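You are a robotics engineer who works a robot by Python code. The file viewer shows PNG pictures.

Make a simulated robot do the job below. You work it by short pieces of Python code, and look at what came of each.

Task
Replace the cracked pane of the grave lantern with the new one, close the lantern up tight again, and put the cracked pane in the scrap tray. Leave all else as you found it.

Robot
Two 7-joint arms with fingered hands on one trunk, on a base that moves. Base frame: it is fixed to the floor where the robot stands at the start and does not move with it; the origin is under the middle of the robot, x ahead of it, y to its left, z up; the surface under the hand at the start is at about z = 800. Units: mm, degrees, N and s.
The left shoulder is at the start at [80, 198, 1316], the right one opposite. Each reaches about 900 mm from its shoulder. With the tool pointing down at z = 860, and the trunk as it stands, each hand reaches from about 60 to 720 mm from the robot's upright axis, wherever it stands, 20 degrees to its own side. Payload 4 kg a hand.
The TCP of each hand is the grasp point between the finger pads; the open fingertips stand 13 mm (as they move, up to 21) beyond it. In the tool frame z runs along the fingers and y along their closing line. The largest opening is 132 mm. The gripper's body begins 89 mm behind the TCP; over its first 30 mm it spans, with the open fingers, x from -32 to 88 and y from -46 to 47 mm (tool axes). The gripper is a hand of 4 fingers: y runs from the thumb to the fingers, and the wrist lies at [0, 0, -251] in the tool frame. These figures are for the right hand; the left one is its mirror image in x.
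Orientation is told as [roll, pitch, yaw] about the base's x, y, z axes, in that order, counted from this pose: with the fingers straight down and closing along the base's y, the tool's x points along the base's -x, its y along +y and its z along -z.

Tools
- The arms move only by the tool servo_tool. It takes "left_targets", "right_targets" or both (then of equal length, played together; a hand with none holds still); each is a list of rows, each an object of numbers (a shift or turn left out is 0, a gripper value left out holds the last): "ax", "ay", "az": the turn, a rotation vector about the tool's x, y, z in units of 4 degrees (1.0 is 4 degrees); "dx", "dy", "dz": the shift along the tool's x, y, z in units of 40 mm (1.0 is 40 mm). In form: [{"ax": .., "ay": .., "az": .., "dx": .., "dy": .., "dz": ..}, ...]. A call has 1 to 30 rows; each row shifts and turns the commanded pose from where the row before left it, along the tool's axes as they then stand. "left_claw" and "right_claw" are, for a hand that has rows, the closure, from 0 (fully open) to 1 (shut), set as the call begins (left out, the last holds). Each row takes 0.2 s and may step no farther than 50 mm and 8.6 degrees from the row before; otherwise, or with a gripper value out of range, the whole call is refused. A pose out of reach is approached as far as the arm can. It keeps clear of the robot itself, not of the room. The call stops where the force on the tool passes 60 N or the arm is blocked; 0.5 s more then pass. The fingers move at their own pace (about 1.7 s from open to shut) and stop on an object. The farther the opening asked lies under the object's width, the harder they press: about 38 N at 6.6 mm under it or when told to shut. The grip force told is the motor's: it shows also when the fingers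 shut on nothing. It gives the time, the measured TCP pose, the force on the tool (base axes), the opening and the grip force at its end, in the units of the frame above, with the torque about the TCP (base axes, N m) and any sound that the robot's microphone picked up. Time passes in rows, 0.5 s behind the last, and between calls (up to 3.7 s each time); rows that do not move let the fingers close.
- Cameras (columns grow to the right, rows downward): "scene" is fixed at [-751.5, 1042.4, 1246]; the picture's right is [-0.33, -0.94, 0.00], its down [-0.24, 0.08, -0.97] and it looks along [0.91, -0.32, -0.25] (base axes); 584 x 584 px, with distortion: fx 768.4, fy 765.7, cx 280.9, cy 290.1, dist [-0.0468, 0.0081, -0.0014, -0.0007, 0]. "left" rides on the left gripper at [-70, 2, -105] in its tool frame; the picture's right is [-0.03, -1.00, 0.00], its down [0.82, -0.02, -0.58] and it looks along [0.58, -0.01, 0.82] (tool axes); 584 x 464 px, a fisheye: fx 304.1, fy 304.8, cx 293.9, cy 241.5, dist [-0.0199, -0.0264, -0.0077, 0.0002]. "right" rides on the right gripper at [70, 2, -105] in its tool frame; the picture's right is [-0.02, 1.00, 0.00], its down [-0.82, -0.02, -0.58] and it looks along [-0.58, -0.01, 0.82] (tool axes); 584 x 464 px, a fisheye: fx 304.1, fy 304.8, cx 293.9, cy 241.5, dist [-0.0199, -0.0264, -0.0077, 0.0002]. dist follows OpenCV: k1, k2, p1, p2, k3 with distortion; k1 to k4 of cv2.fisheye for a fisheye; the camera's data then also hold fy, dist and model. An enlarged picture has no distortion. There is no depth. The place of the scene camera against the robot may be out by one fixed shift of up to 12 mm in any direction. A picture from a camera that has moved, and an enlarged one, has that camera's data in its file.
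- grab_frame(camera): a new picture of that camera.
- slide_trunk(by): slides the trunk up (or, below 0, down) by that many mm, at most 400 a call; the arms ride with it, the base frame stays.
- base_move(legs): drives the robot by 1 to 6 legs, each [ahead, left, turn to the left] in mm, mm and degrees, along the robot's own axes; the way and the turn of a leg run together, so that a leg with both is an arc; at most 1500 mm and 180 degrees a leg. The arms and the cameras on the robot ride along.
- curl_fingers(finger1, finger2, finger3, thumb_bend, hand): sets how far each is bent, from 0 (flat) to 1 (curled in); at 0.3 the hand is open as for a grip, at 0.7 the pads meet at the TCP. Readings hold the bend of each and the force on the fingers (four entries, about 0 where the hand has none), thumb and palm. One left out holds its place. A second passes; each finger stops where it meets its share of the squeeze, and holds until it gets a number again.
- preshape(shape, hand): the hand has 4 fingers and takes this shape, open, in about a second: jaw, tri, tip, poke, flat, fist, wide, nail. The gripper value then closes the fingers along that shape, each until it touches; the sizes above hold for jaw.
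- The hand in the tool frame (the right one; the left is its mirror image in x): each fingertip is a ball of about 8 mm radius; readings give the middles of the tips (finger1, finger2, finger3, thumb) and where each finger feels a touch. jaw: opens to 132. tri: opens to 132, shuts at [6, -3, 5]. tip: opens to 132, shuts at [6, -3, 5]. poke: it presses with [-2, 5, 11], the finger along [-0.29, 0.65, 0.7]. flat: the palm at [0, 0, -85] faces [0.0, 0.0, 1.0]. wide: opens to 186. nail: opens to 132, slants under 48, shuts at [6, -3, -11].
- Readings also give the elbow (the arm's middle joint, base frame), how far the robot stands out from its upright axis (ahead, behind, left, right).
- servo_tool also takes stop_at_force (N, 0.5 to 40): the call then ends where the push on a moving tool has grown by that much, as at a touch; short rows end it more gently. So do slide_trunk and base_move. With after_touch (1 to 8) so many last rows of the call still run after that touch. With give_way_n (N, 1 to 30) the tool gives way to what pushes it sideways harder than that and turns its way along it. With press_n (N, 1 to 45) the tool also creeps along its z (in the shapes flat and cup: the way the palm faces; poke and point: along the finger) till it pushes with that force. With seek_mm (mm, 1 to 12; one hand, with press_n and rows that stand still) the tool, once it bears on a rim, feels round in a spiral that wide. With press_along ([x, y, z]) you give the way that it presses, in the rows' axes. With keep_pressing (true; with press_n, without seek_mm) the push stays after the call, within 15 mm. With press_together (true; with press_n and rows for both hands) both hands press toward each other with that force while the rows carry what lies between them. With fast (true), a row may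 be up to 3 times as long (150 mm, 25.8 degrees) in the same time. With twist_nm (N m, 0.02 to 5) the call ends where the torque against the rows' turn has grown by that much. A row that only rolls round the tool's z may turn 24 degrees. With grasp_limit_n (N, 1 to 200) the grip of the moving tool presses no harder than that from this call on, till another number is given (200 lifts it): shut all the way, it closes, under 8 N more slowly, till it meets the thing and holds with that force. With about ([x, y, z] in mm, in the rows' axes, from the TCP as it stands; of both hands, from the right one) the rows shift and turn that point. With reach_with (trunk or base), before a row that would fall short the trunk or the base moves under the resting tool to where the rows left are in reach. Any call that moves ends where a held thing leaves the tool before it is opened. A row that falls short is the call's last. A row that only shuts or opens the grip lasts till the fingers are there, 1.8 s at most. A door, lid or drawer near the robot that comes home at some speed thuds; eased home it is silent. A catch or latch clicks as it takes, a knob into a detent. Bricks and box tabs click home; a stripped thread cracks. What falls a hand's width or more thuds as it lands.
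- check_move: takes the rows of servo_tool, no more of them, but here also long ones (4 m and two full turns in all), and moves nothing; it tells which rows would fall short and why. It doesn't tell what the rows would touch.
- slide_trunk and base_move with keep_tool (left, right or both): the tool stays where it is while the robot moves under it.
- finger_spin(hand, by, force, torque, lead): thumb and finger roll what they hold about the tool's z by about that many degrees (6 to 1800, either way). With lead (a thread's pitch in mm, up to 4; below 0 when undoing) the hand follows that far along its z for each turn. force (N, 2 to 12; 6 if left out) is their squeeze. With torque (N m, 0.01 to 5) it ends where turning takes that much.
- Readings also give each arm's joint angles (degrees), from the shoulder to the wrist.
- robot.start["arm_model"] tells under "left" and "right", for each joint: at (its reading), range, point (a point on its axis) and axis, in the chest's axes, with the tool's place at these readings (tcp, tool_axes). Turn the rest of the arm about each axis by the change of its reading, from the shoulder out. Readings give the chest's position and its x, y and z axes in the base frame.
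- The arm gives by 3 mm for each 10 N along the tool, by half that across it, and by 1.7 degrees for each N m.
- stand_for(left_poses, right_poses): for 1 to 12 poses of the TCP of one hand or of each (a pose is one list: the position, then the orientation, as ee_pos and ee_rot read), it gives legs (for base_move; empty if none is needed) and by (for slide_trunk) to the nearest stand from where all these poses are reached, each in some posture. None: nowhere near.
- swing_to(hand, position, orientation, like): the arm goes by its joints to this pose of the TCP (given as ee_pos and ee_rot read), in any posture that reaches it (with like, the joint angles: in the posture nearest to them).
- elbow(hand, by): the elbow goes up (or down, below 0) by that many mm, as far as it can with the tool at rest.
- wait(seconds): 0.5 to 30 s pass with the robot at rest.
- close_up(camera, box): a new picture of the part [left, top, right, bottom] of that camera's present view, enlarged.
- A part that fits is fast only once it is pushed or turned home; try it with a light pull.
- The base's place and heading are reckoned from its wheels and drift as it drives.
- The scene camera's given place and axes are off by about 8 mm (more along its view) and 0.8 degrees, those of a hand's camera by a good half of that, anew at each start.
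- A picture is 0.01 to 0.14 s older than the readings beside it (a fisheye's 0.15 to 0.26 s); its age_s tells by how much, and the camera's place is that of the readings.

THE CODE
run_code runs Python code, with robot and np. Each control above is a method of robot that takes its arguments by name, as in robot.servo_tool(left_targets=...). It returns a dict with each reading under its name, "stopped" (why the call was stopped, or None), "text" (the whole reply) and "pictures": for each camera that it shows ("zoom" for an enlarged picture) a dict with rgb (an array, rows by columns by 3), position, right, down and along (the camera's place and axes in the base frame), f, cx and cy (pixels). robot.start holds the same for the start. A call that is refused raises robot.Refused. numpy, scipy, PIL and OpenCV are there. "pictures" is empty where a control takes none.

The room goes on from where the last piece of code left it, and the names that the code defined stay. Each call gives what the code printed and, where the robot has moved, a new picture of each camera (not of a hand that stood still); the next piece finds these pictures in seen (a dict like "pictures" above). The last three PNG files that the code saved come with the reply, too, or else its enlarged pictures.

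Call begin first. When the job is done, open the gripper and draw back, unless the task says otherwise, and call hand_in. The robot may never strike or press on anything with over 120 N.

Request:
begin()

```text
The code runs in /workdir/runs/start0.
clock: 0.0
left_ee_pos: [275.7, 785.2, 985.1]
left_ee_rot: [-0.1, 0.0, 0.0]
left_force: [-0.5, -1.3, 0.1]
left_wrist_torque: [-0.01, 0.0, -0.01]
left_gripper_width: 132.0
left_grip_force: 0.0
left_shape: jaw
left_bend: [0.3, 0.3, 0.3, 0.3]
left_finger forces: [0.0, 0.0, 0.1, 0.0, 0.0, 0.0]
left_fingertips: [[-18.7, 74.0, 5.9], [18.0, 73.8, 4.8], [18.3, -74.4, 5.5], [-18.3, -73.8, 5.5]]
left_joint angles: [71.7, 65.4, -8.6, 50.6, 128.5, 136.8, 146.7]
left_elbow: [177.3, 495.7, 1183.6]
right_ee_pos: [601.5, 104.0, 1059.9]
right_ee_rot: [-0.2, 0.0, 0.0]
right_force: [-1.0, 0.1, -0.8]
right_wrist_torque: [-0.03, -0.02, -0.01]
right_gripper_width: 132.0
right_grip_force: 0.2
right_shape: jaw
right_bend: [0.3, 0.3, 0.3, 0.3]
right_finger forces: [0.0, 0.0, 0.0, 0.1, 0.0, 0.1]
right_fingertips: [[18.2, 74.3, 5.4], [-18.0, 73.2, 5.2], [-17.4, -74.1, 4.1], [18.6, -73.9, 5.0]]
right_joint angles: [-30.0, 50.7, 36.9, 23.1, 56.5, -143.3, -3.6]
right_elbow: [338.9, -47.8, 1237.2]
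trunk travel left (down, up): [-725.0, 115.0]
robot x, y, heading: [-2.3, -3.3, -0.3]
stands out: [650.0, 275.0, 868.0, 286.0]
chest position: [2.3, 4.3, 1315.5]
chest axes: [[1.0, 0.0, -0.0024], [0.0, 1.0, -0.0029], [0.0024, 0.0029, 1.0]]
at 0 s; pictures: scene, right, left
```

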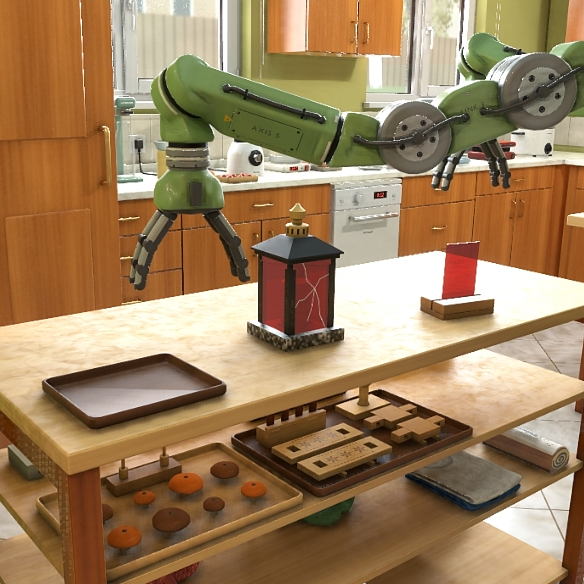

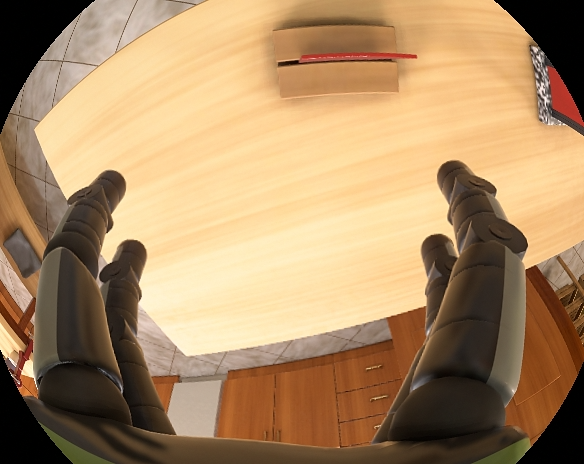

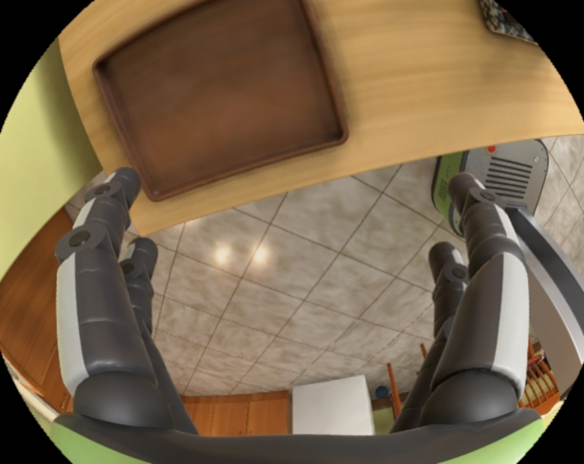

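```python
import json
from PIL import Image
print({k:(v if k not in('pictures','text') else None) for k,v in robot.start.items()})
for k,p in robot.start['pictures'].items():
    print(k,{a:b for a,b in p.items() if a!='rgb'})
r=robot.close_up(camera='scene',box=[225,190,375,360])
r=robot.close_up(camera='scene',box=[400,225,520,335])
r=robot.close_up(camera='scene',box=[260,195,335,275])
```

```text
{'stopped': None, 'text': None, 'clock': 0.0, 'left_ee_pos': [275.7, 785.2, 985.1], 'left_ee_rot': [-0.1, 0.0, 0.0], 'left_force': [-0.5, -1.3, 0.1], 'left_wrist_torque': [-0.01, 0.0, -0.01], 'left_gripper_width': 132.0, 'left_grip_force': 0.0, 'left_shape': 'jaw', 'left_bend': [0.3, 0.3, 0.3, 0.3], 'left_finger forces': [0.0, 0.0, 0.1, 0.0, 0.0, 0.0], 'left_fingertips': [[-18.7, 74.0, 5.9], [18.0, 73.8, 4.8], [18.3, -74.4, 5.5], [-18.3, -73.8, 5.5]], 'left_joint angles': [71.7, 65.4, -8.6, 50.6, 128.5, 136.8, 146.7], 'left_elbow': [177.3, 495.7, 1183.6], 'right_ee_pos': [601.5, 104.0, 1059.9], 'right_ee_rot': [-0.2, 0.0, 0.0], 'right_force': [-1.0, 0.1, -0.8], 'right_wrist_torque': [-0.03, -0.02, -0.01], 'right_gripper_width': 132.0, 'right_grip_force': 0.2, 'right_shape': 'jaw', 'right_bend': [0.3, 0.3, 0.3, 0.3], 'right_finger forces': [0.0, 0.0, 0.0, 0.1, 0.0, 0.1], 'right_fingertips': [[18.2, 74.3, 5.4], [-18.0, 73.2, 5.2], [-17.4, -74.1, 4.1], [18.6, -73.9, 5.0]], 'right_joint angles': [-30.0, 50.7, 36.9, 23.1, 56.5, -143.3, -3.6], 'right_elbow': [338.9, -47.8, 1237.2], 'trunk travel left (down, up)': [-725.0, 115.0], 'robot x, y, heading': [-2.3, -3.3, -0.3], 'stands out': [650.0, 275.0, 868.0, 286.0], 'chest position': [2.3, 4.3, 1315.5], 'chest axes': [[1.0, 0.0, -0.0024], [0.0, 1.0, -0.0029], [0.0024, 0.0029, 1.0]], 'pictures': None, 'arm_model': {'left': {'at': [71.71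, 65.38, -8.63, 50.61, 128.48, 136.77, 146.72], 'range': [[-107.0, 107.0], [-66.0, 124.0], [-26.0, 95.0], [2.0, 147.0], [-164.0, 164.0], [-164.0, 164.0], [-172.0, 172.0]], 'point': [[76.5, 193.4, 101.0], [76.8, 193.7, 0.9], [124.9, 338.8, -68.5], [175.3, 491.1, -129.9], [207.9, 589.8, -134.8], [269.9, 777.7, -72.2], [270.3, 778.0, -142.2]], 'axis': [[-0.0024, -0.0029, 1.0], [0.9495, -0.3139, 0.0014], [0.9495, -0.3139, 0.0014], [0.9495, -0.3139, 0.0014], [-0.2988, -0.9054, -0.3017], [-0.7261, -0.4776, 0.4947], [-0.0045, -0.0046, 1.0]], 'slides': [False, False, False, False, False, False, False], 'tcp': [271.1, 778.8, -323.6], 'tool_axes': [[-1.0, -0.0002, -0.0045], [-0.0002, 1.0, 0.0046], [0.0045, 0.0046, -1.0]]}, 'right': {'at': [-29.96, 50.73, 36.91, 23.11, 56.45, -143.31, -3.62], 'range': [[-107.0, 107.0], [-66.0, 124.0], [-26.0, 95.0], [2.0, 147.0], [-164.0, 164.0], [-164.0, 164.0], [-172.0, 172.0]], 'point': [[76.5, -201.7, 99.8], [76.8, -201.4, -0.3], [189.7, -136.2, -106.1], [336.3, -51.7, -76.4], [426.4, 0.3, -75.1], [594.4, 96.9, -0.9], [594.7, 97.3, -70.9]], 'axis': [[0.0024, 0.0029, -1.0], [0.4994, -0.8664, -0.0013], [0.4994, -0.8664, -0.0013], [0.4994, -0.8664, -0.0013], [0.8093, 0.4659, 0.3577], [0.867, -0.0519, -0.4957], [0.0055, 0.0046, -1.0]], 'slides': [False, False, False, False, False, False, False], 'tcp': [595.7, 98.1, -252.3], 'tool_axes': [[-1.0, -0.0007, -0.0055], [-0.0007, 1.0, 0.0046], [0.0055, 0.0046, -1.0]]}}}
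scene {'position': array([-751.5, 1042.4, 1246. ]), 'right': array([-0.3319, -0.9433,  0.    ]), 'down': array([-0.2383,  0.0839, -0.9676]), 'along': array([ 0.9127, -0.3212, -0.2526]), 'f': 768.4, 'cx': 280.9, 'cy': 290.1, 'fy': 765.7, 'dist': array([-0.0468,  0.0081, -0.0014, -0.0007,  0.    ]), 'model': 'radial', 'age_s': 0.072}
right {'position': array([ 531.2,  106.6, 1164.6]), 'right': array([2.540e-02, 9.997e-01, 9.000e-04]), 'down': array([ 0.816 , -0.0213,  0.5776]), 'along': array([ 0.5774, -0.014 , -0.8164]), 'f': 304.1, 'cx': 293.9, 'cy': 241.5, 'fy': 304.8, 'dist': array([-0.0199, -0.0264, -0.0077,  0.0002]), 'model': 'fisheye', 'age_s': 0.176}
left {'position': array([ 345.3,  786.3, 1091.2]), 'right': array([ 0.0265, -0.9997,  0.0028]), 'down': array([-0.8157, -0.02  ,  0.5782]), 'along': array([-0.578 , -0.0176, -0.8159]), 'f': 304.1, 'cx': 293.9, 'cy': 241.5, 'fy': 304.8, 'dist': array([-0.0199, -0.0264, -0.0077,  0.0002]), 'model': 'fisheye', 'age_s': 0.178}
at 0 s; pictures: 002_zoom.png, 003_zoom.png, 004_zoom.png
```

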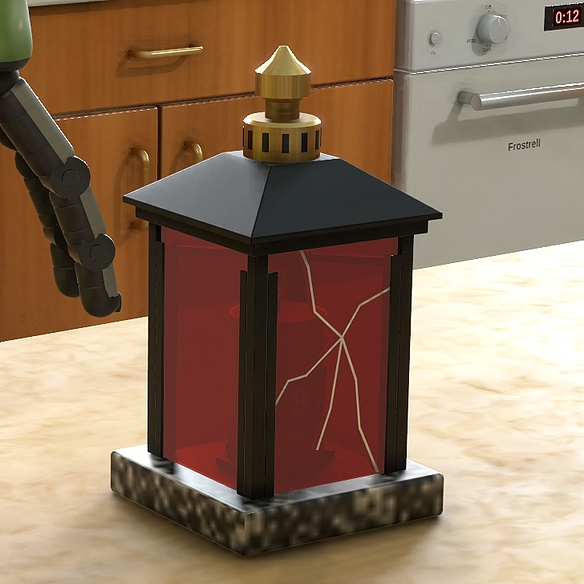

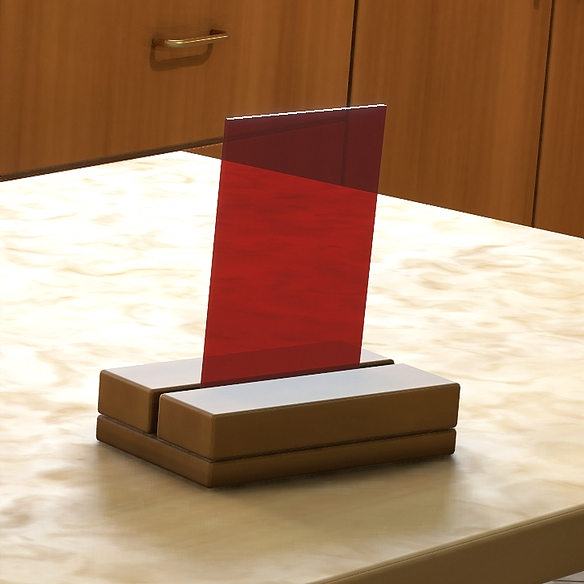

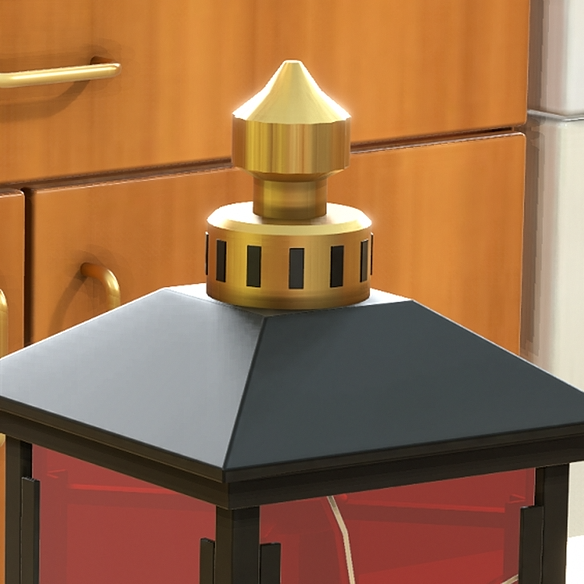

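```python
import cv2
from scipy.spatial.transform import Rotation as Rot
np.set_printoptions(precision=2,suppress=True,linewidth=160)
def ray(p,u,v):
    K=np.array([[p['f'],0,p['cx']],[0,p.get('fy',p['f']),p['cy']],[0,0,1.]])
    pt=np.array([[[u,v]]],float)
    m=p.get('model')
    if m=='fisheye': n=cv2.fisheye.undistortPoints(pt,K,np.array(p['dist'],float))[0,0]
    elif m=='radial': n=cv2.undistortPoints(pt,K,np.array(p['dist'],float))[0,0]
    else: n=np.array([(u-K[0,2])/K[0,0],(v-K[1,2])/K[1,1]])
    d=n[0]*np.array(p['right'])+n[1]*np.array(p['down'])+np.array(p['along'])
    return np.array(p['position'],float),d/np.linalg.norm(d)
def onz(p,u,v,z):
    o,d=ray(p,u,v); return o+d*(z-o[2])/d[2]
def proj(p,X):
    X=np.atleast_2d(np.array(X,float))-np.array(p['position'])
    c=np.stack([X@np.array(p['right']),X@np.array(p['down']),X@np.array(p['along'])],1)
    K=np.array([[p['f'],0,p['cx']],[0,p.get('fy',p['f']),p['cy']],[0,0,1.]])
    m=p.get('model')
    if m=='fisheye': return cv2.fisheye.projectPoints(c[None],np.zeros(3),np.zeros(3),K,np.array(p['dist'],float))[0][0]
    if m=='radial': return cv2.projectPoints(c,np.zeros(3),np.zeros(3),K,np.array(p['dist'],float))[0][:,0]
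    return np.stack([K[0,0]*c[:,0]/c[:,2]+K[0,2],K[1,1]*c[:,1]/c[:,2]+K[1,2]],1)
def tri(*obs):
    A=np.zeros((3,3));b=np.zeros(3);rs=[]
    for p,u,v in obs:
        o,d=ray(p,u,v);M=np.eye(3)-np.outer(d,d);A+=M;b+=M@o;rs.append((o,M))
    X=np.linalg.solve(A,b)
    return X,[round(float(np.linalg.norm(M@(X-o))),1) for o,M in rs]
S=robot.start['pictures']['scene'];R0=robot.start['pictures']['right'];L0=robot.start['pictures']['left']
z1=robot.close_up(camera='scene',box=[225,190,375,360])['pictures']['zoom']
print({a:b for a,b in z1.items() if a!='rgb'})
for uv in [(111,492),(245,558),(443,514)]: print('base',onz(z1,*uv,800))
for uv in [(42,390),(93,428),(226,392),(167,358)]: print('tray',onz(S,*uv,805))
for uv in [(420,310),(443,320),(494,313)]: print('stand',onz(S,*uv,800))
for uv in [(68,452),(584,307),(430,251),(0,326),(0,392)]: print('table',onz(S,*uv,800))
for uv in [(95,68),(150,199),(347,140)]: print('trayL',onz(L0,*uv,815))
for uv in [(275,29),(280,97),(398,91),(394,26)]: print('standR',onz(R0,*uv,825))
for uv in [(35,130),(186,356),(530,267)]: print('tabR',onz(R0,*uv,800))
```

```text
{'position': array([-751.5, 1042.4, 1246. ]), 'right': array([-0.33, -0.94,  0.  ]), 'down': array([-0.24,  0.08, -0.97]), 'along': array([ 0.91, -0.32, -0.25]), 'f': 2626.9, 'cx': 226.4, 'cy': 343.6, 'age_s': 0.072}
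base [574.93 643.2  800.  ]
base [446.85 610.58 800.  ]
base [478.71 485.85 800.  ]
tray [ 392.78 1024.45  805.  ]
tray [228.98 965.73 805.  ]
tray [294.07 762.08 805.  ]
tray [473.92 816.1  805.  ]
stand [606.98 255.64 800.  ]
stand [527.43 248.09 800.  ]
stand [535.5 122.1 800. ]
table [ 176.81 1002.98  800.  ]
table [509.   -86.58 800.  ]
table [1137.35  -74.92  800.  ]
table [ 778.05 1086.58  800.  ]
table [ 417.94 1085.75  800.  ]
trayL [360.81 988.71 815.  ]
trayL [202.97 940.3  815.  ]
trayL [267.5  733.53 815.  ]
standR [498.37  87.89 825.  ]
standR [578.13  90.51 825.  ]
standR [567.07 223.43 825.  ]
standR [487.66 217.   825.  ]
tabR [ 552.81 -321.64  800.  ]
tabR [1105.69 -157.04  800.  ]
tabR [867.75 596.6  800.  ]
at 0 s; pictures: 005_zoom.png
```

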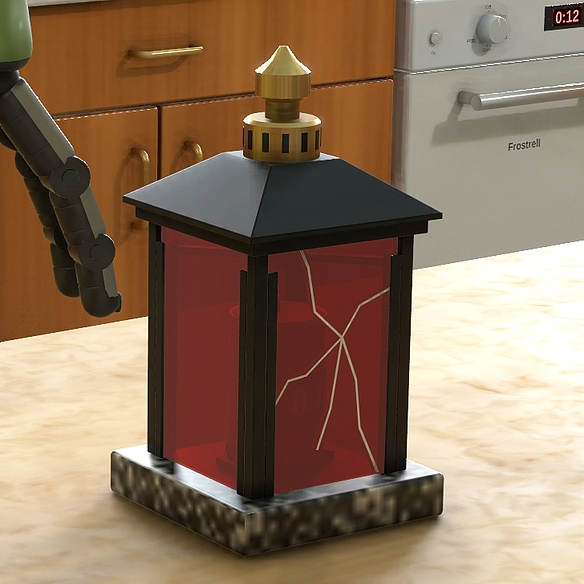

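```python
RD=np.diag([-1.,1,-1])
ST=dict(robot.start)
def upd(r):
    for k,v in r.items():
        if k not in('pictures',): ST[k]=v
    return r
def Rof(rpy): return Rot.from_euler('xyz',rpy,degrees=True).as_matrix()@RD
def rpyof(R): return Rot.from_matrix(R@RD).as_euler('xyz',degrees=True)
def pose(h): return np.array(ST[h+'_ee_pos'],float),Rof(ST[h+'_ee_rot'])
def rows_between(p0,R0,p1,R1,step=30,astep=6,n=None):
    rv=Rot.from_matrix(R0.T@R1).as_rotvec()
    if n is None: n=int(max(1,np.ceil(np.linalg.norm(p1-p0)/step),np.ceil(np.degrees(np.linalg.norm(rv))/astep)))
    rows=[];R=R0.copy();dR=Rot.from_rotvec(rv/n).as_matrix()
    for i in range(n):
        d=R.T@(p1-p0)/n/40;a=np.degrees(rv/n)/4
        rows.append(dict(dx=float(d[0]),dy=float(d[1]),dz=float(d[2]),ax=float(a[0]),ay=float(a[1]),az=float(a[2])))
        R=R@dR
    return rows
def brief(h,r=None):
    s=ST
    print(h,'t',s['clock'],'pos',s[h+'_ee_pos'],'rot',s[h+'_ee_rot'],'F',s[h+'_force'],'T',s[h+'_wrist_torque'],'w',s[h+'_gripper_width'],'g',s[h+'_grip_force'],'stop',s['stopped'])
    if r is not None:
        for l in r['text'].split('\n'):
            if any(w in l.lower() for w in('sound','short','heard','click','thud','bump','slip')): print('   !!',l)
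def tgt(h,pos=None,rpy=None,d=None):
    p0,R0=pose(h)
    p1=p0.copy() if pos is None else np.array(pos,float)
    if d is not None: p1=p1+np.array(d,float)
    R1=R0 if rpy is None else (np.array(rpy) if np.ndim(rpy)==2 else Rof(rpy))
    return p0,R0,p1,R1
def move(h,pos=None,rpy=None,d=None,step=30,astep=6,claw=None,hold=0,quiet=False,**kw):
    rows=rows_between(*tgt(h,pos,rpy,d),step,astep)+[{}]*hold
    for i in range(0,len(rows),30):
        a={h+'_targets':rows[i:i+30]}
        if claw is not None: a[h+'_claw']=claw
        r=upd(robot.servo_tool(**a,**kw))
        if r['stopped']: break
    if not quiet: brief(h,r)
    return r
def chk(h,pos=None,rpy=None,d=None):
    rows=rows_between(*tgt(h,pos,rpy,d),n=10)
    r=robot.check_move(**{h+'_targets':rows}); print(h,pos,rpy,r['text'])
chk('right',[420,-200,1130],[0,0,0])
chk('left',[275,785,1130],[0,0,0])
chk('left',[380,400,1130],[0,0,0])
```

```text
right [420, -200, 1130] [0, 0, 0] right hand would fall short: row 5, 6, 7, 8, 9, 10 (row 5: joint 3, 6 at its end (1 is at the shoulder); short by 21.0 mm and 0.0 degrees; no clear posture reaches the last pose from here; it does with the base -141.0 mm ahead and 141.0 to the left; it does with the tool turned by [0.0, -30.0, 0.0] degrees about the base axes; with reach_with the robot looks for a place from which the rows are in reach)
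right fingertips at the last pose, as now bent (base frame): [[400.0, -127.0, 1124.0], [436.0, -127.0, 1125.0], [436.0, -275.0, 1124.0], [400.0, -275.0, 1124.0]]
left [275, 785, 1130] [0, 0, 0] every row is in reach
left fingertips at the last pose, as now bent (base frame): [[291.0, 856.0, 1127.0], [255.0, 856.0, 1127.0], [255.0, 708.0, 1127.0], [291.0, 708.0, 1127.0]]
left [380, 400, 1130] [0, 0, 0] left hand would fall short: row 6, 7, 8, 9, 10 (row 6: joint 3, 6 at its end (1 is at the shoulder); short by 28.0 mm and 0.0 degrees; no clear posture reaches the last pose from here; it does with the base -200.0 mm ahead and 0.0 to the left; with reach_with the robot looks for a place from which the rows are in reach)
left fingertips at the last pose, as now bent (base frame): [[396.0, 471.0, 1127.0], [360.0, 471.0, 1127.0], [361.0, 323.0, 1127.0], [397.0, 323.0, 1127.0]]
at 0 s; pictures: scene
```

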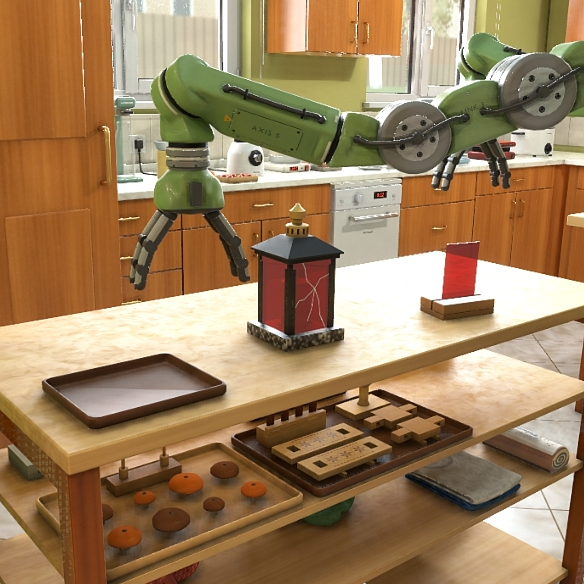

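```python
from scipy.optimize import least_squares
AM=robot.start['arm_model']
def fk(h,q):
    m=AM[h];R=np.eye(3);t=np.zeros(3)
    for i in range(7):
        Ri=Rot.from_rotvec(np.array(m['axis'][i])/np.linalg.norm(m['axis'][i])*np.radians(q[i]-m['at'][i])).as_matrix()
        p=np.array(m['point'][i]); ti=p-Ri@p
        t=R@ti+t;R=R@Ri
    return R@np.array(m['tcp'])+t,R@np.array(m['tool_axes']).T
def ik(h,p,R,q0=None,tries=6):
    m=AM[h];lo=np.array(m['range'])[:,0]+3;hi=np.array(m['range'])[:,1]-3
    best=None;rng=np.random.default_rng(0)
    for k in range(tries):
        q=np.clip(np.array(m['at'] if q0 is None else q0,float),lo+.1,hi-.1) if k==0 else rng.uniform(lo,hi)
        def f(q):
            a,b=fk(h,q);return np.r_[a-p,200*Rot.from_matrix(b.T@R).as_rotvec()]
        s=least_squares(f,q,bounds=(lo,hi),max_nfev=40)
        e=np.linalg.norm(s.fun)
        if best is None or e<best[0]: best=(e,s.x)
        if e<1: break
    return best
import time;t=time.time()
for z in [950,1050,1130,1200]:
    print(z,[ (x,int(ik('right',np.array([x,-200,z-1430.]),Rof([0,0,0]),tries=1)[0])) for x in range(300,851,70)])
print(time.time()-t)
```

```text
950 [(300, 7), (370, 12), (440, 10), (510, 2), (580, 4), (650, 11), (720, 41), (790, 75)]
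1050 [(300, 0), (370, 6), (440, 0), (510, 0), (580, 11), (650, 0), (720, 16), (790, 49)]
1130 [(300, 42), (370, 29), (440, 23), (510, 0), (580, 1), (650, 17), (720, 8), (790, 42)]
1200 [(300, 82), (370, 67), (440, 69), (510, 38), (580, 0), (650, 8), (720, 5), (790, 41)]
4.7320168018341064
at 0 s; pictures: none, as the robot has not moved
```

```python
r=upd(robot.slide_trunk(by=110));print(r['text'])
chk('right',[600,-250,1170],[0,0,0])
chk('left',[480,560,1170],[0,0,0])
chk('left',[275,785,1170],[0,0,0])
```

```text
clock: 2.0
left_ee_pos: [277.0, 785.2, 1094.3]
left_ee_rot: [-0.2, 0.1, 0.0]
left_force: [0.2, 0.0, -0.4]
left_wrist_torque: [0.0, 0.01, 0.0]
left_gripper_width: 132.0
left_grip_force: 0.1
left_shape: jaw
left_bend: [0.3, 0.3, 0.3, 0.3]
left_finger forces: [0.0, 0.1, 0.1, 0.1, 0.0, 0.0]
left_fingertips: [[-18.7, 74.0, 5.9], [18.0, 73.8, 4.8], [18.3, -74.4, 5.5], [-18.3, -73.8, 5.5]]
left_joint angles: [71.7, 65.6, -8.6, 50.2, 128.6, 136.6, 146.8]
left_elbow: [179.6, 494.4, 1297.5]
right_ee_pos: [601.2, 105.0, 1169.0]
right_ee_rot: [-0.2, 0.0, 0.0]
right_force: [0.2, 0.2, 0.3]
right_wrist_torque: [0.0, -0.01, -0.03]
right_gripper_width: 132.0
right_grip_force: 0.0
right_shape: jaw
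right_bend: [0.3, 0.3, 0.3, 0.3]
right_finger forces: [0.0, 0.1, 0.0, 0.0, 0.0, 0.0]
right_fingertips: [[18.2, 74.3, 5.4], [-18.0, 73.2, 5.2], [-17.4, -74.1, 4.1], [18.6, -73.9, 5.0]]
right_joint angles: [-30.0, 50.9, 36.9, 22.9, 56.6, -143.5, -3.5]
right_elbow: [339.4, -47.1, 1349.1]
trunk travel left (down, up): [-835.0, 5.0]
robot x, y, heading: [-2.3, -3.3, -0.3]
stands out: [650.0, 275.0, 868.0, 286.0]
chest position: [3.4, 4.3, 1424.9]
chest axes: [[1.0, 0.0, -0.0024], [0.0, 1.0, -0.003], [0.0024, 0.003, 1.0]]
right [600, -250, 1170] [0, 0, 0] every row is in reach
right fingertips at the last pose, as now bent (base frame): [[580.0, -178.0, 1166.0], [616.0, -178.0, 1166.0], [617.0, -326.0, 1165.0], [581.0, -326.0, 1165.0]]
left [480, 560, 1170] [0, 0, 0] every row is in reach
left fingertips at the last pose, as now bent (base frame): [[495.0, 631.0, 1168.0], [459.0, 631.0, 1168.0], [459.0, 483.0, 1167.0], [495.0, 483.0, 1168.0]]
left [275, 785, 1170] [0, 0, 0] every row is in reach
left fingertips at the last pose, as now bent (base frame): [[290.0, 856.0, 1169.0], [254.0, 856.0, 1169.0], [254.0, 708.0, 1168.0], [290.0, 708.0, 1168.0]]
at 2 s; pictures: scene, right, left
```

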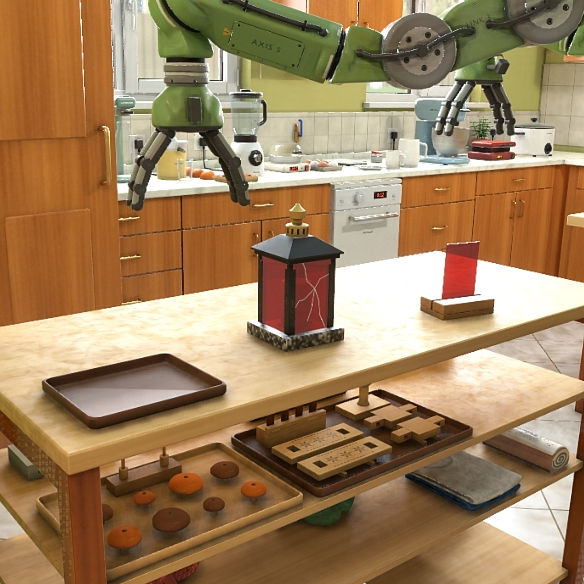

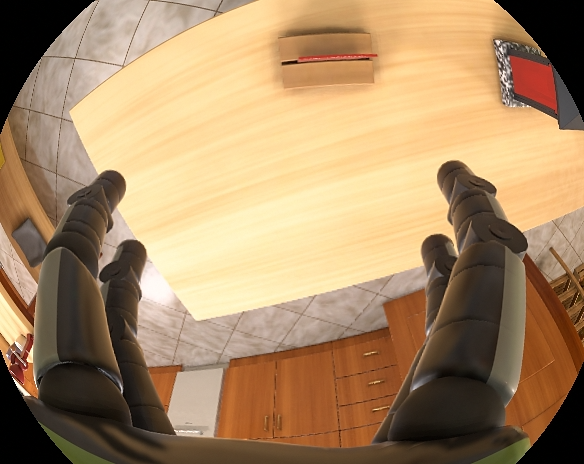

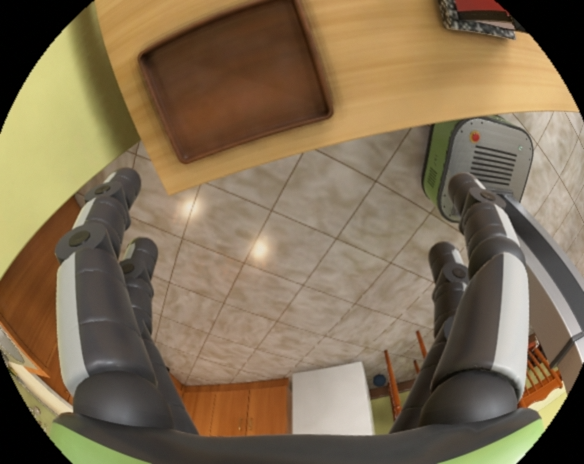

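```python
R1=seen['right'];L1=seen['left']
print(tri((R0,275,29),(R1,279,38)),tri((R0,280,97),(R1,283,88)),tri((R0,398,91),(R1,374,83)))
print(tri((R0,35,130),(R1,68,113)),tri((R0,186,356),(R1,195,321)))
print(tri((L0,138,236),(L1,170,194)))
o,d=ray(z1,283,45);print('tip',o+d*(510-o[0])/d[0])
move('right',[600,-250,1170],[0,0,0],step=40)
move('left',[275,785,1180],[0,0,0],step=40)
move('left',[540,520,1180],[0,0,17],step=40)
```

```text
(array([503.12,  88.73, 869.77]), [1.7, 1.7]) (array([578.94,  89.02, 817.25]), [1.2, 1.2]) (array([564.74, 214.08, 851.84]), [0.5, 0.5])
(array([ 554.58, -357.49,  769.48]), [0.0, 0.0]) (array([1105.6 , -158.87,  799.66]), [1.7, 1.7])
(array([163.65, 958.85, 830.72]), [0.6, 0.6])
tip [ 510.    567.55 1053.1 ]
right t 5.0 pos [597.3, -254.5, 1171.0] rot [0.2, 0.0, 0.2] F [0.3, 0.5, 0.3] T [0.05, -0.03, 0.01] w 132.0 g 0.0 stop None
left t 6.9 pos [272.3, 782.5, 1178.6] rot [0.1, -0.1, 0.0] F [0.1, -0.3, 0.0] T [0.01, -0.01, -0.04] w 132.0 g 0.1 stop None
left t 10.1 pos [517.5, 545.4, 1180.8] rot [0.1, -0.1, 15.0] F [0.0, -0.4, -0.1] T [0.0, 0.0, -0.01] w 132.0 g 0.0 stop None
   !! left hand out of reach, approached as far as the arm can: row 10 (row 10: joint 6, 7 at its end (1 is at the shoulder); short by 35.0 mm and 2.0 degrees)
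at 10 s; pictures: scene, right, left
```

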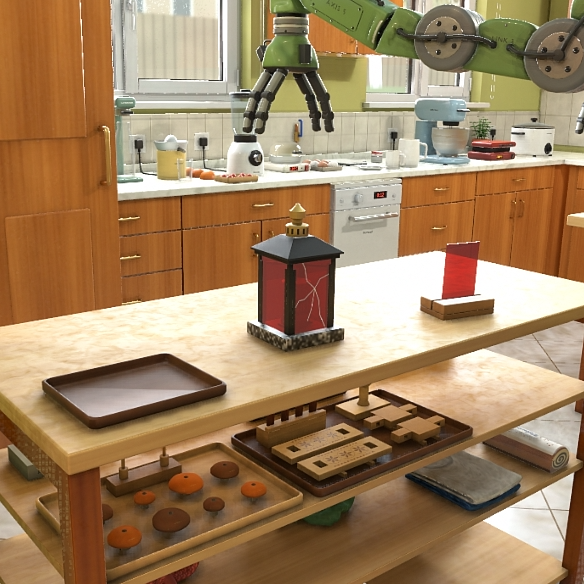

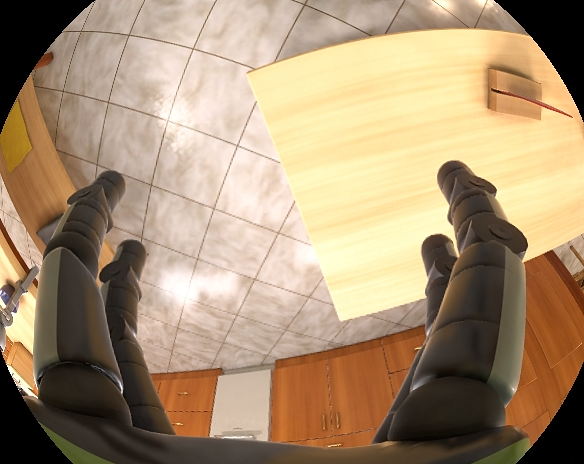

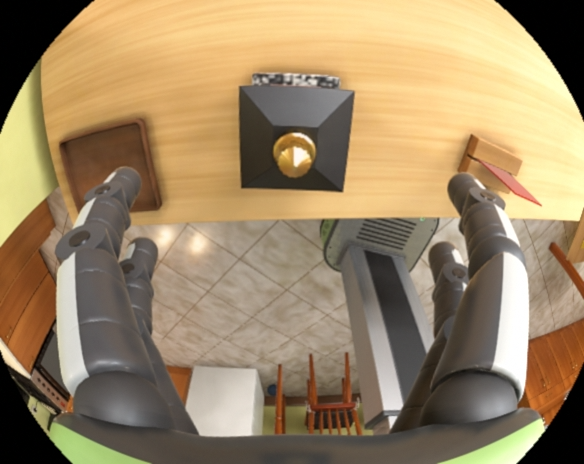

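```python
L2=seen['left'];R2=seen['right']
zL2=robot.close_up(camera='left',box=[220,60,370,210])['pictures']['zoom']
print(ST['left_joint angles'],ST['right_joint angles'])
print(tri((L2,296,156),(z1,283,45)))
print('roof',tri((L2,241,188),(z1,250,236)),tri((L2,343,192),(z1,443,213)),tri((L2,239,86),(z1,122,198)))
print(tri((R2,247,72),(R1,68,113),(R0,35,130)),tri((R2,340,321),(R1,195,321),(R0,186,356)))
```

```text
[38.6, 36.0, 50.7, 31.7, 104.7, 165.1, 171.2] [6.4, 21.4, 73.9, 20.1, 65.8, -154.3, -30.9]
(array([ 512.63,  553.08, 1054.69]), [12.9, 12.9])
roof (array([432.22, 596.54, 972.43]), [16.1, 16.1]) (array([462.17, 482.64, 974.04]), [14.3, 14.3]) (array([544.  , 626.81, 968.85]), [17.1, 17.1])
(array([ 551.62, -322.91,  802.4 ]), [2.5, 3.4, 2.9]) (array([1094.85, -153.69,  807.84]), [0.7, 2.0, 1.9])
at 10 s; pictures: 019_zoom.png
```

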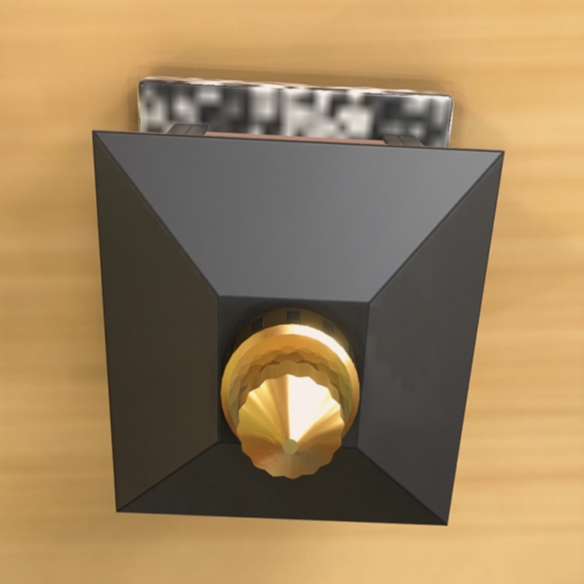

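```python
print('wall foot',onz(L1,137,145,0),onz(L1,60,195,0),onz(L2,48,197,0))
print('base',onz(L1,422,160,200),onz(L1,432,125,200),onz(L1,445,220,200),onz(L1,533,150,200))
chk('left',[540,520,1170],[0,0,-90])
r=move('left',[540,520,1170],[0,0,-90],step=40,astep=8)
print(ST['left_joint angles'])
L3=robot.grab_frame(camera='left')['pictures']['left']
chk('left',[610,300,1170],[0,0,-150])
```

```text
wall foot [   3.63 1472.65    0.  ] [-217.3  2077.52    0.  ] [-402.81 1876.26    0.  ]
base [ 15.07 305.36 200.  ] [154.09 290.27 200.  ] [-236.18  132.41  200.  ] [ 153.11 -268.7   200.  ]
left [540, 520, 1170] [0, 0, -90] every row is in reach
left fingertips at the last pose, as now bent (base frame): [[613.0, 502.0, 1165.0], [613.0, 538.0, 1165.0], [465.0, 538.0, 1165.0], [465.0, 502.0, 1165.0]]
left t 14.0 pos [538.5, 519.9, 1169.8] rot [-0.2, -0.4, -89.9] F [-0.5, -0.1, -0.4] T [0.02, 0.01, 0.01] w 132.0 g 0.1 stop None
[35.3, 35.2, 61.4, 14.2, 123.1, 144.1, 87.8]
left [610, 300, 1170] [0, 0, -150] every row is in reach
left fingertips at the last pose, as now bent (base frame): [[632.0, 227.0, 1164.0], [663.0, 245.0, 1164.0], [589.0, 373.0, 1164.0], [558.0, 355.0, 1164.0]]
at 14 s; pictures: scene, left
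```

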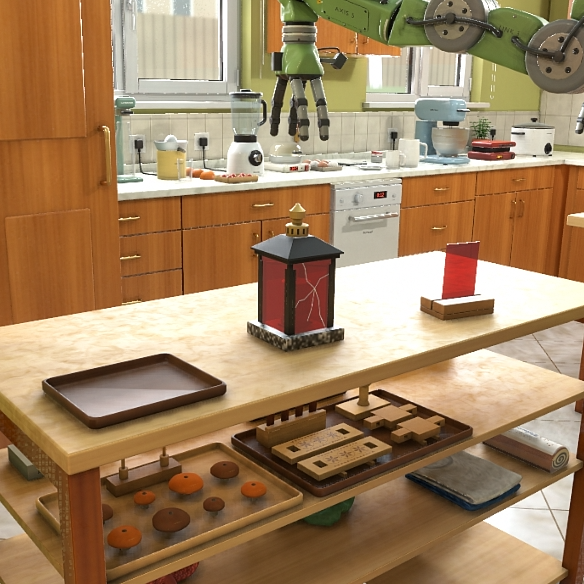

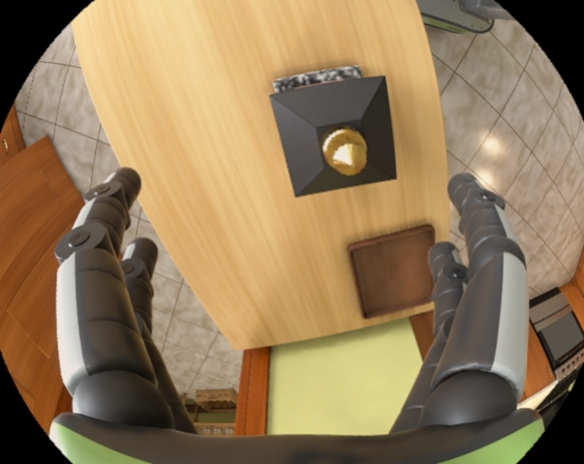

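```python
cs=[tri((L2,241,188),(L3,397,179)),tri((L2,343,192),(L3,385,76)),tri((L2,354,91),(L3,270,95)),tri((L2,239,86),(L3,295,197))]
for c in cs: print(c)
C=np.array([c[0] for c in cs]);print(C.mean(0),[np.linalg.norm(C[i]-C[i-1]) for i in range(4)],np.degrees(np.arctan2(*(C[3]+C[2]-C[0]-C[1])[1::-1])))
print(tri((L2,296,156),(L3,347,156)))
move('left',[600,300,1170],[0,0,-150],step=40,astep=8)
r=upd(robot.base_move(legs=[[-62,365,0],[0,0,16.5]]));print(r['text'])
```

```text
(array([414.79, 582.8 , 951.84]), [1.0, 1.0])
(array([446.61, 462.76, 955.13]), [1.1, 1.1])
(array([565.56, 492.84, 950.4 ]), [1.4, 1.4])
(array([535.48, 613.31, 950.85]), [0.9, 0.9])
[490.61 537.93 952.05] [np.float64(124.49233168756855), np.float64(124.22607395983844), np.float64(122.78330875490873), np.float64(124.16951155724709)] 14.191155735301946
(array([ 492.48,  537.23, 1015.19]), [2.1, 2.1])
left t 16.7 pos [600.6, 300.2, 1169.4] rot [0.1, 0.3, -149.9] F [-1.2, -0.4, 1.0] T [0.03, 0.05, 0.0] w 132.0 g 0.1 stop None
clock: 20.7
left_ee_pos: [429.8, 820.3, 1167.5]
left_ee_rot: [0.0, 0.1, -133.6]
left_force: [-0.1, -0.4, -0.3]
left_wrist_torque: [-0.02, 0.01, 0.0]
left_gripper_width: 132.0
left_grip_force: 0.0
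left_shape: jaw
left_bend: [0.3, 0.3, 0.3, 0.3]
left_finger forces: [0.0, 0.1, 0.0, 0.0, 0.0, 0.0]
left_fingertips: [[-18.7, 74.0, 5.9], [18.0, 73.8, 4.8], [18.3, -74.4, 5.5], [-18.3, -73.8, 5.5]]
left_joint angles: [11.1, 24.7, 76.2, 10.9, 122.0, 145.2, 50.9]
left_elbow: [158.0, 677.1, 1344.2]
right_ee_pos: [583.5, 288.2, 1170.6]
right_ee_rot: [0.2, -0.1, 16.4]
right_force: [0.4, -0.6, 0.6]
right_wrist_torque: [0.05, -0.04, -0.01]
right_gripper_width: 132.0
right_grip_force: 0.1
right_shape: jaw
right_bend: [0.3, 0.3, 0.3, 0.3]
right_finger forces: [0.0, 0.0, 0.0, 0.1, 0.0, 0.0]
right_fingertips: [[18.2, 74.3, 5.4], [-18.0, 73.2, 5.2], [-17.4, -74.1, 4.1], [18.6, -73.9, 5.0]]
right_joint angles: [6.4, 21.6, 74.3, 19.6, 66.0, -154.6, -30.6]
right_elbow: [291.4, 233.3, 1324.1]
trunk travel left (down, up): [-837.0, 3.0]
robot x, y, heading: [-62.0, 362.6, 16.5]
stands out: [665.0, 275.0, 385.0, 336.0]
chest position: [-57.7, 366.4, 1427.2]
chest axes: [[0.9597, 0.281, -0.0032], [-0.281, 0.9597, -0.0008], [0.0028, 0.0017, 1.0]]
at 21 s; pictures: scene, right, left
```

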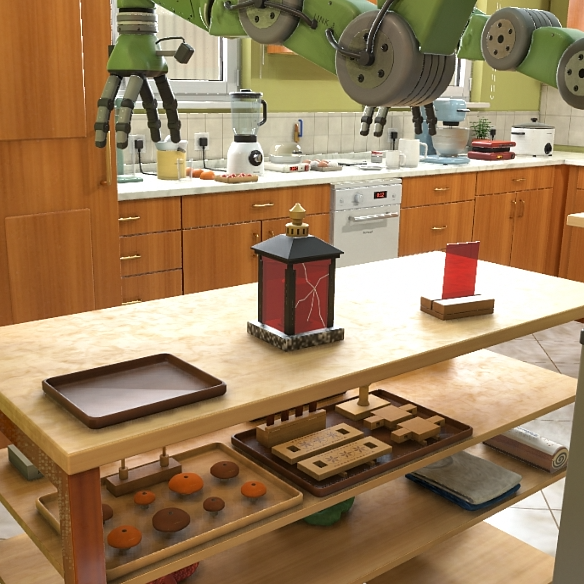

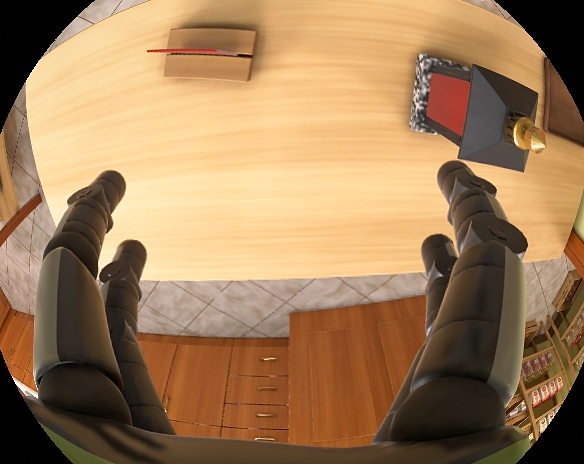

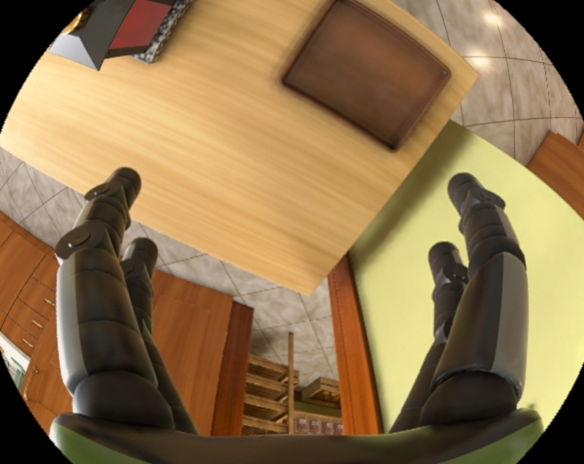

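```python
R4=seen['right'];L4=seen['left']
LC=np.array([490.6,538,0]);LY=14.2
def Rz(a): return Rot.from_euler('z',a,degrees=True).as_matrix()
def W(a,b,z): return LC+Rz(LY)@np.array([a,b,z],float)
def Lc(X): return (np.array(X,float)-LC)@Rz(LY)
def ori(yaw,tilt=0,tiltx=0):
    # yaw relative to lantern; tilt about tool y, tiltx about tool x
    return Rof([0,0,LY+yaw])@Rot.from_euler('y',tilt,degrees=True).as_matrix()@Rot.from_euler('x',tiltx,degrees=True).as_matrix()
print(ori(90,-35))
chk('right',W(0,-220,1100),ori(90))
chk('right',W(0,-170,960),ori(90,-35))
print(Lc(onz(R4,167,28,825)),Lc(onz(R4,164,77,825)),Lc(onz(R4,250,81,825)),Lc(onz(R4,257,32,825)))
```

```text
[[ 0.2  -0.97 -0.14]
 [-0.79 -0.25  0.56]
 [-0.57  0.   -0.82]]
right [ 544.57  324.72 1100.  ] [[ 0.25 -0.97  0.  ]
 [-0.97 -0.25  0.  ]
 [ 0.    0.   -1.  ]] every row is in reach
right fingertips at the last pose, as now bent (base frame): [[477.0, 289.0, 1095.0], [468.0, 324.0, 1095.0], [611.0, 361.0, 1095.0], [620.0, 326.0, 1095.0]]
right [532.3  373.19 960.  ] [[ 0.2  -0.97 -0.14]
 [-0.79 -0.25  0.56]
 [-0.57  0.   -0.82]] every row is in reach
right fingertips at the last pose, as now bent (base frame): [[463.0, 344.0, 946.0], [456.0, 373.0, 966.0], [599.0, 409.0, 967.0], [606.0, 380.0, 946.0]]
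[-105.83 -452.69  825.  ] [ -23.99 -460.49  825.  ] [  -3.51 -327.04  825.  ] [ -79.49 -316.47  825.  ]
at 21 s; pictures: scene
```

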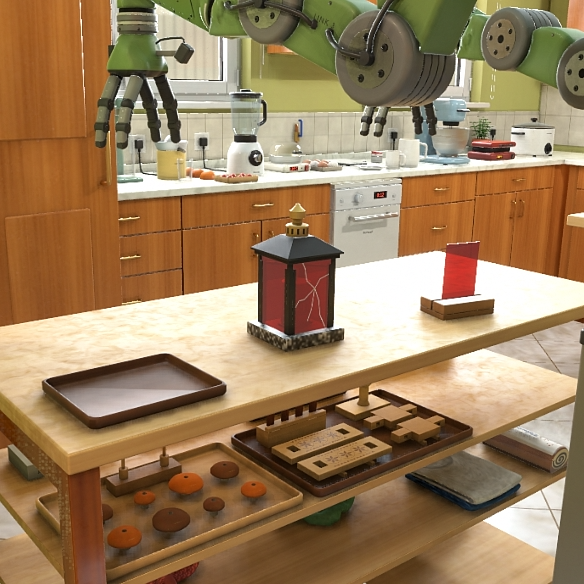

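```python
move('right',W(0,-220,1100),ori(90),step=40,astep=8)
move('right',W(0,-150,960),ori(90,-35),step=30,astep=6)
R5=robot.grab_frame(camera='right')['pictures']['right']
def zoomat(cam,X,half,p=None):
    if p is None: p=robot.grab_frame(camera=cam)['pictures'][cam]
    u,v=proj(p,X)[0];H,Wd=p['rgb'].shape[:2]
    u=min(max(u,half),Wd-half);v=min(max(v,half),H-half)
    return robot.close_up(camera=cam,box=[int(u-half),int(v-half),int(u+half),int(v+half)])['pictures']['zoom']
zR5=zoomat('right',W(0,0,920),170,R5)
zR5b=zoomat('right',W(0,0,985),65,R5)
```

```text
right t 23.8 pos [542.7, 327.4, 1100.3] rot [-0.1, 0.0, 104.0] F [-0.3, -0.1, -0.9] T [-0.06, -0.02, -0.05] w 132.0 g 0.1 stop None
right t 25.5 pos [529.3, 389.6, 960.6] rot [0.4, -34.9, 104.0] F [0.4, 0.1, -0.3] T [-0.02, 0.01, 0.0] w 132.0 g 0.1 stop None
at 25 s; pictures: scene, right, 034_zoom.png, 035_zoom.png
```

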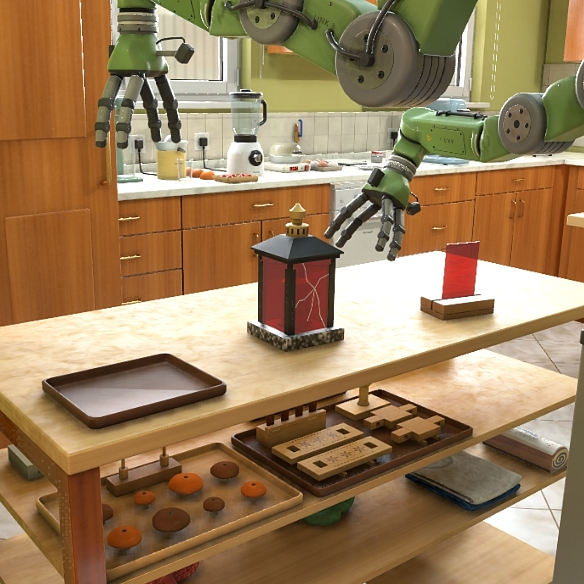

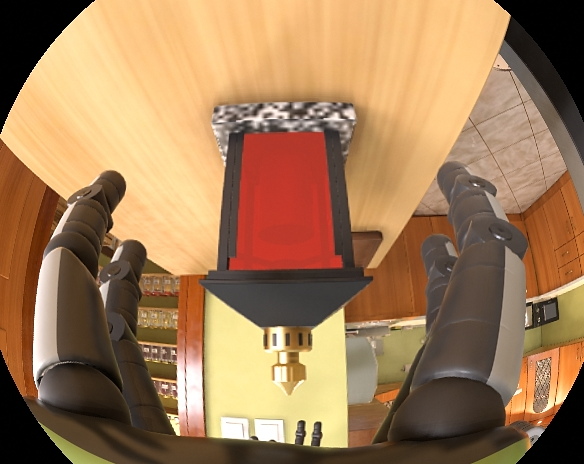

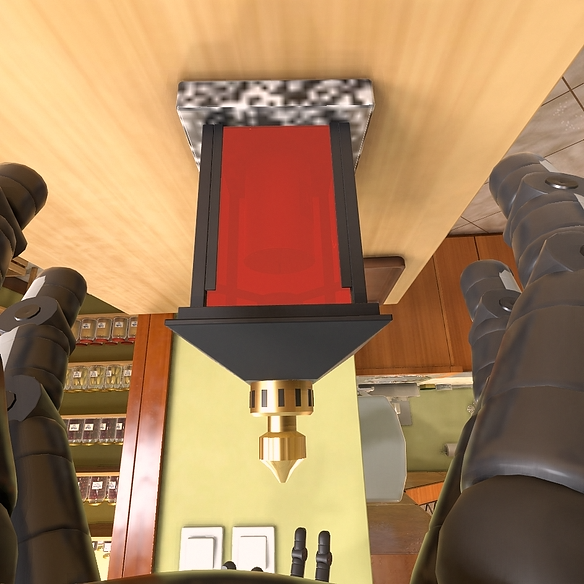

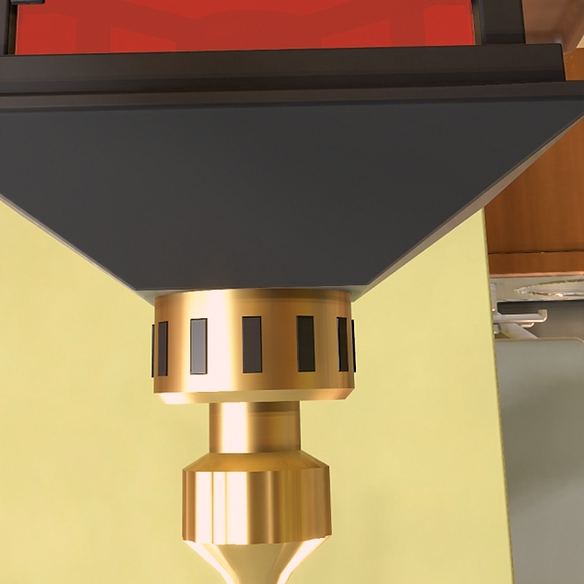

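```python
print('tip',tri((zR5,284,481),(R4,545,149)), tri((zR5,284,481),(zL2,291,446),(L3,347,156)))
def onplane(p,u,v,axis,val):
    o,d=ray(p,u,v);o=Lc(o);d=d@Rz(LY);return o+d*(val-o[axis])/d[axis]
print('cam',Lc(R5['position']))
for n,uv in [('neckL',(209,425)),('neckR',(301,425)),('knobL0',(182,470)),('knobR0',(330,467)),('knobL1',(183,540)),('knobR1',(331,536)),('colL',(154,392)),('colR',(355,388)),('colL0',(155,300)),('colR0',(352,297))]:
    print(n,onplane(zR5b,*uv,1,0))
print('tip',onplane(zR5,284,481,1,0))
for n,uv in [('eaveL',(164,321)),('eaveR',(393,316))]: print(n,onplane(zR5,*uv,1,-62))
for n,uv in [('skirtL',(177,307)),('skirtR',(379,303))]: print(n,onplane(zR5,*uv,1,-56))
for n,uv in [('baseL',(177,108)),('baseR',(375,105)),('baseL0',(179,82)),('baseR0',(372,79))]: print(n,onplane(zR5,*uv,1,-64))
for n,uv in [('postL',(202,125)),('postR',(351,122)),('lipL',(223,126)),('lipR',(330,124)),('lipLt',(215,290)),('lipRt',(342,288)),('paneL',(207,300)),('paneR',(351,297))]: print(n,onplane(zR5,*uv,1,-50))
```

```text
tip (array([ 495.41,  532.91, 1048.41]), [3.6, 3.6]) (array([ 496.73,  532.95, 1047.31]), [2.7, 5.2, 5.4])
cam [  -2.35 -268.94 1006.7 ]
neckL [  17.5     0.   1016.09]
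neckR [  -1.45    0.   1016.45]
knobL0 [  23.01    0.   1024.51]
knobR0 [  -7.15    0.   1024.49]
knobL1 [  22.71    0.   1037.38]
knobR1 [  -6.92    0.   1037.16]
colL [  28.95    0.   1009.51]
colR [ -12.84    0.   1009.52]
colL0 [ 29.02   0.   991.13]
colR0 [-12.94   0.   991.38]
tip [   7.21    0.   1049.86]
eaveL [ 70.12 -62.   960.56]
eaveR [-55.88 -62.   960.77]
skirtL [ 65.44 -56.   951.22]
skirtR [-50.33 -56.   951.71]
baseL [ 74.02 -64.   814.87]
baseR [-59.28 -64.   817.45]
baseL0 [ 74.44 -64.   792.16]
baseR0 [-59.36 -64.   794.91]
postL [ 60.2  -50.   817.58]
postR [-44.98 -50.   818.86]
lipL [ 45.24 -50.   819.  ]
lipR [-30.17 -50.   820.04]
lipLt [ 45.29 -50.   939.74]
lipRt [-30.65 -50.   940.43]
paneL [ 49.77 -50.   945.82]
paneR [-35.58 -50.   946.11]
at 25 s; pictures: none, as the robot has not moved
```

```python
LC=W(7,-4,0)
VIEWS=[]
def view(h,X=None,half=95):
    robot.wait(seconds=0.5)
    r=upd(robot.grab_frame(camera=h));p=r['pictures'][h]
    z=zoomat(h,W(0,0,965) if X is None else X,half,p)
    P,R=pose(h)
    v=dict(h=h,p=p,z=z,P=P,R=R);VIEWS.append(v);return v
move('right',W(0,-170,1110),ori(90),step=30,astep=6)
for yaw,ab,z in [(90,(0,0),1110),(0,(0,0),1110),(-90,(0,0),1110),(-150,(0,0),1110),(-45,(-40,40),1160)]:
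    move('right',W(*ab,z),ori(yaw),step=30,astep=8)
    print(ST['right_joint angles'])
    v=view('right',half=120)
    print(v['R'].T@(v['p']['position']-v['P']),v['R'].T@v['p']['along'],v['R'].T@v['p']['right'])
```

```text
right t 27.2 pos [538.4, 371.8, 1108.5] rot [-0.2, -0.2, 104.2] F [0.2, -0.1, -0.4] T [0.0, -0.02, -0.03] w 132.0 g 0.1 stop None
right t 29.5 pos [497.7, 536.2, 1107.9] rot [0.0, 0.0, 104.4] F [0.0, 0.4, 0.9] T [0.03, -0.02, -0.01] w 132.0 g 0.0 stop None
[-22.2, 25.0, 61.4, 22.2, 53.2, -139.0, -102.6]
[  69.59    3.21 -106.4 ] [-0.58 -0.02  0.82] [-0.03  1.    0.  ]
right t 32.8 pos [498.4, 535.0, 1112.2] rot [-0.1, 0.0, 14.2] F [0.7, 0.2, 0.2] T [-0.02, -0.02, 0.0] w 132.0 g 0.0 stop None
[-22.1, 26.6, 69.1, 10.3, 50.0, -134.5, -15.8]
[  70.79    1.74 -104.6 ] [-0.58 -0.01  0.82] [-0.02  1.    0.  ]
right t 36.1 pos [498.8, 536.8, 1111.2] rot [0.0, -0.2, -76.2] F [0.9, 0.6, -0.1] T [-0.01, 0.03, 0.02] w 132.0 g 0.1 stop None
[-22.2, 28.7, 73.6, 1.1, 46.7, -129.8, 71.5]
[  69.08    1.1  -104.64] [-0.58 -0.01  0.82] [-0.02  1.   -0.  ]
right t 38.5 pos [498.1, 535.1, 1108.1] rot [-0.1, 0.0, -135.5] F [0.4, -0.3, -0.5] T [0.01, 0.01, -0.01] w 132.0 g 0.0 stop None
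[-22.1, 28.0, 74.2, 1.1, 46.8, -129.6, 130.6]
[  68.59    0.07 -105.  ] [-0.58 -0.01  0.82] [-0.02  1.    0.  ]
right t 42.4 pos [449.7, 563.4, 1160.9] rot [0.0, 0.1, -30.6] F [-0.9, 0.2, 0.1] T [0.0, 0.03, 0.01] w 132.0 g 0.1 stop None
[-27.9, 25.8, 76.3, 11.7, 61.8, -150.0, 46.7]
[  71.      1.68 -104.08] [-0.58 -0.02  0.81] [-0.03  1.    0.  ]
at 43 s; pictures: scene, right, 049_zoom.png, 053_zoom.png, 057_zoom.png
```

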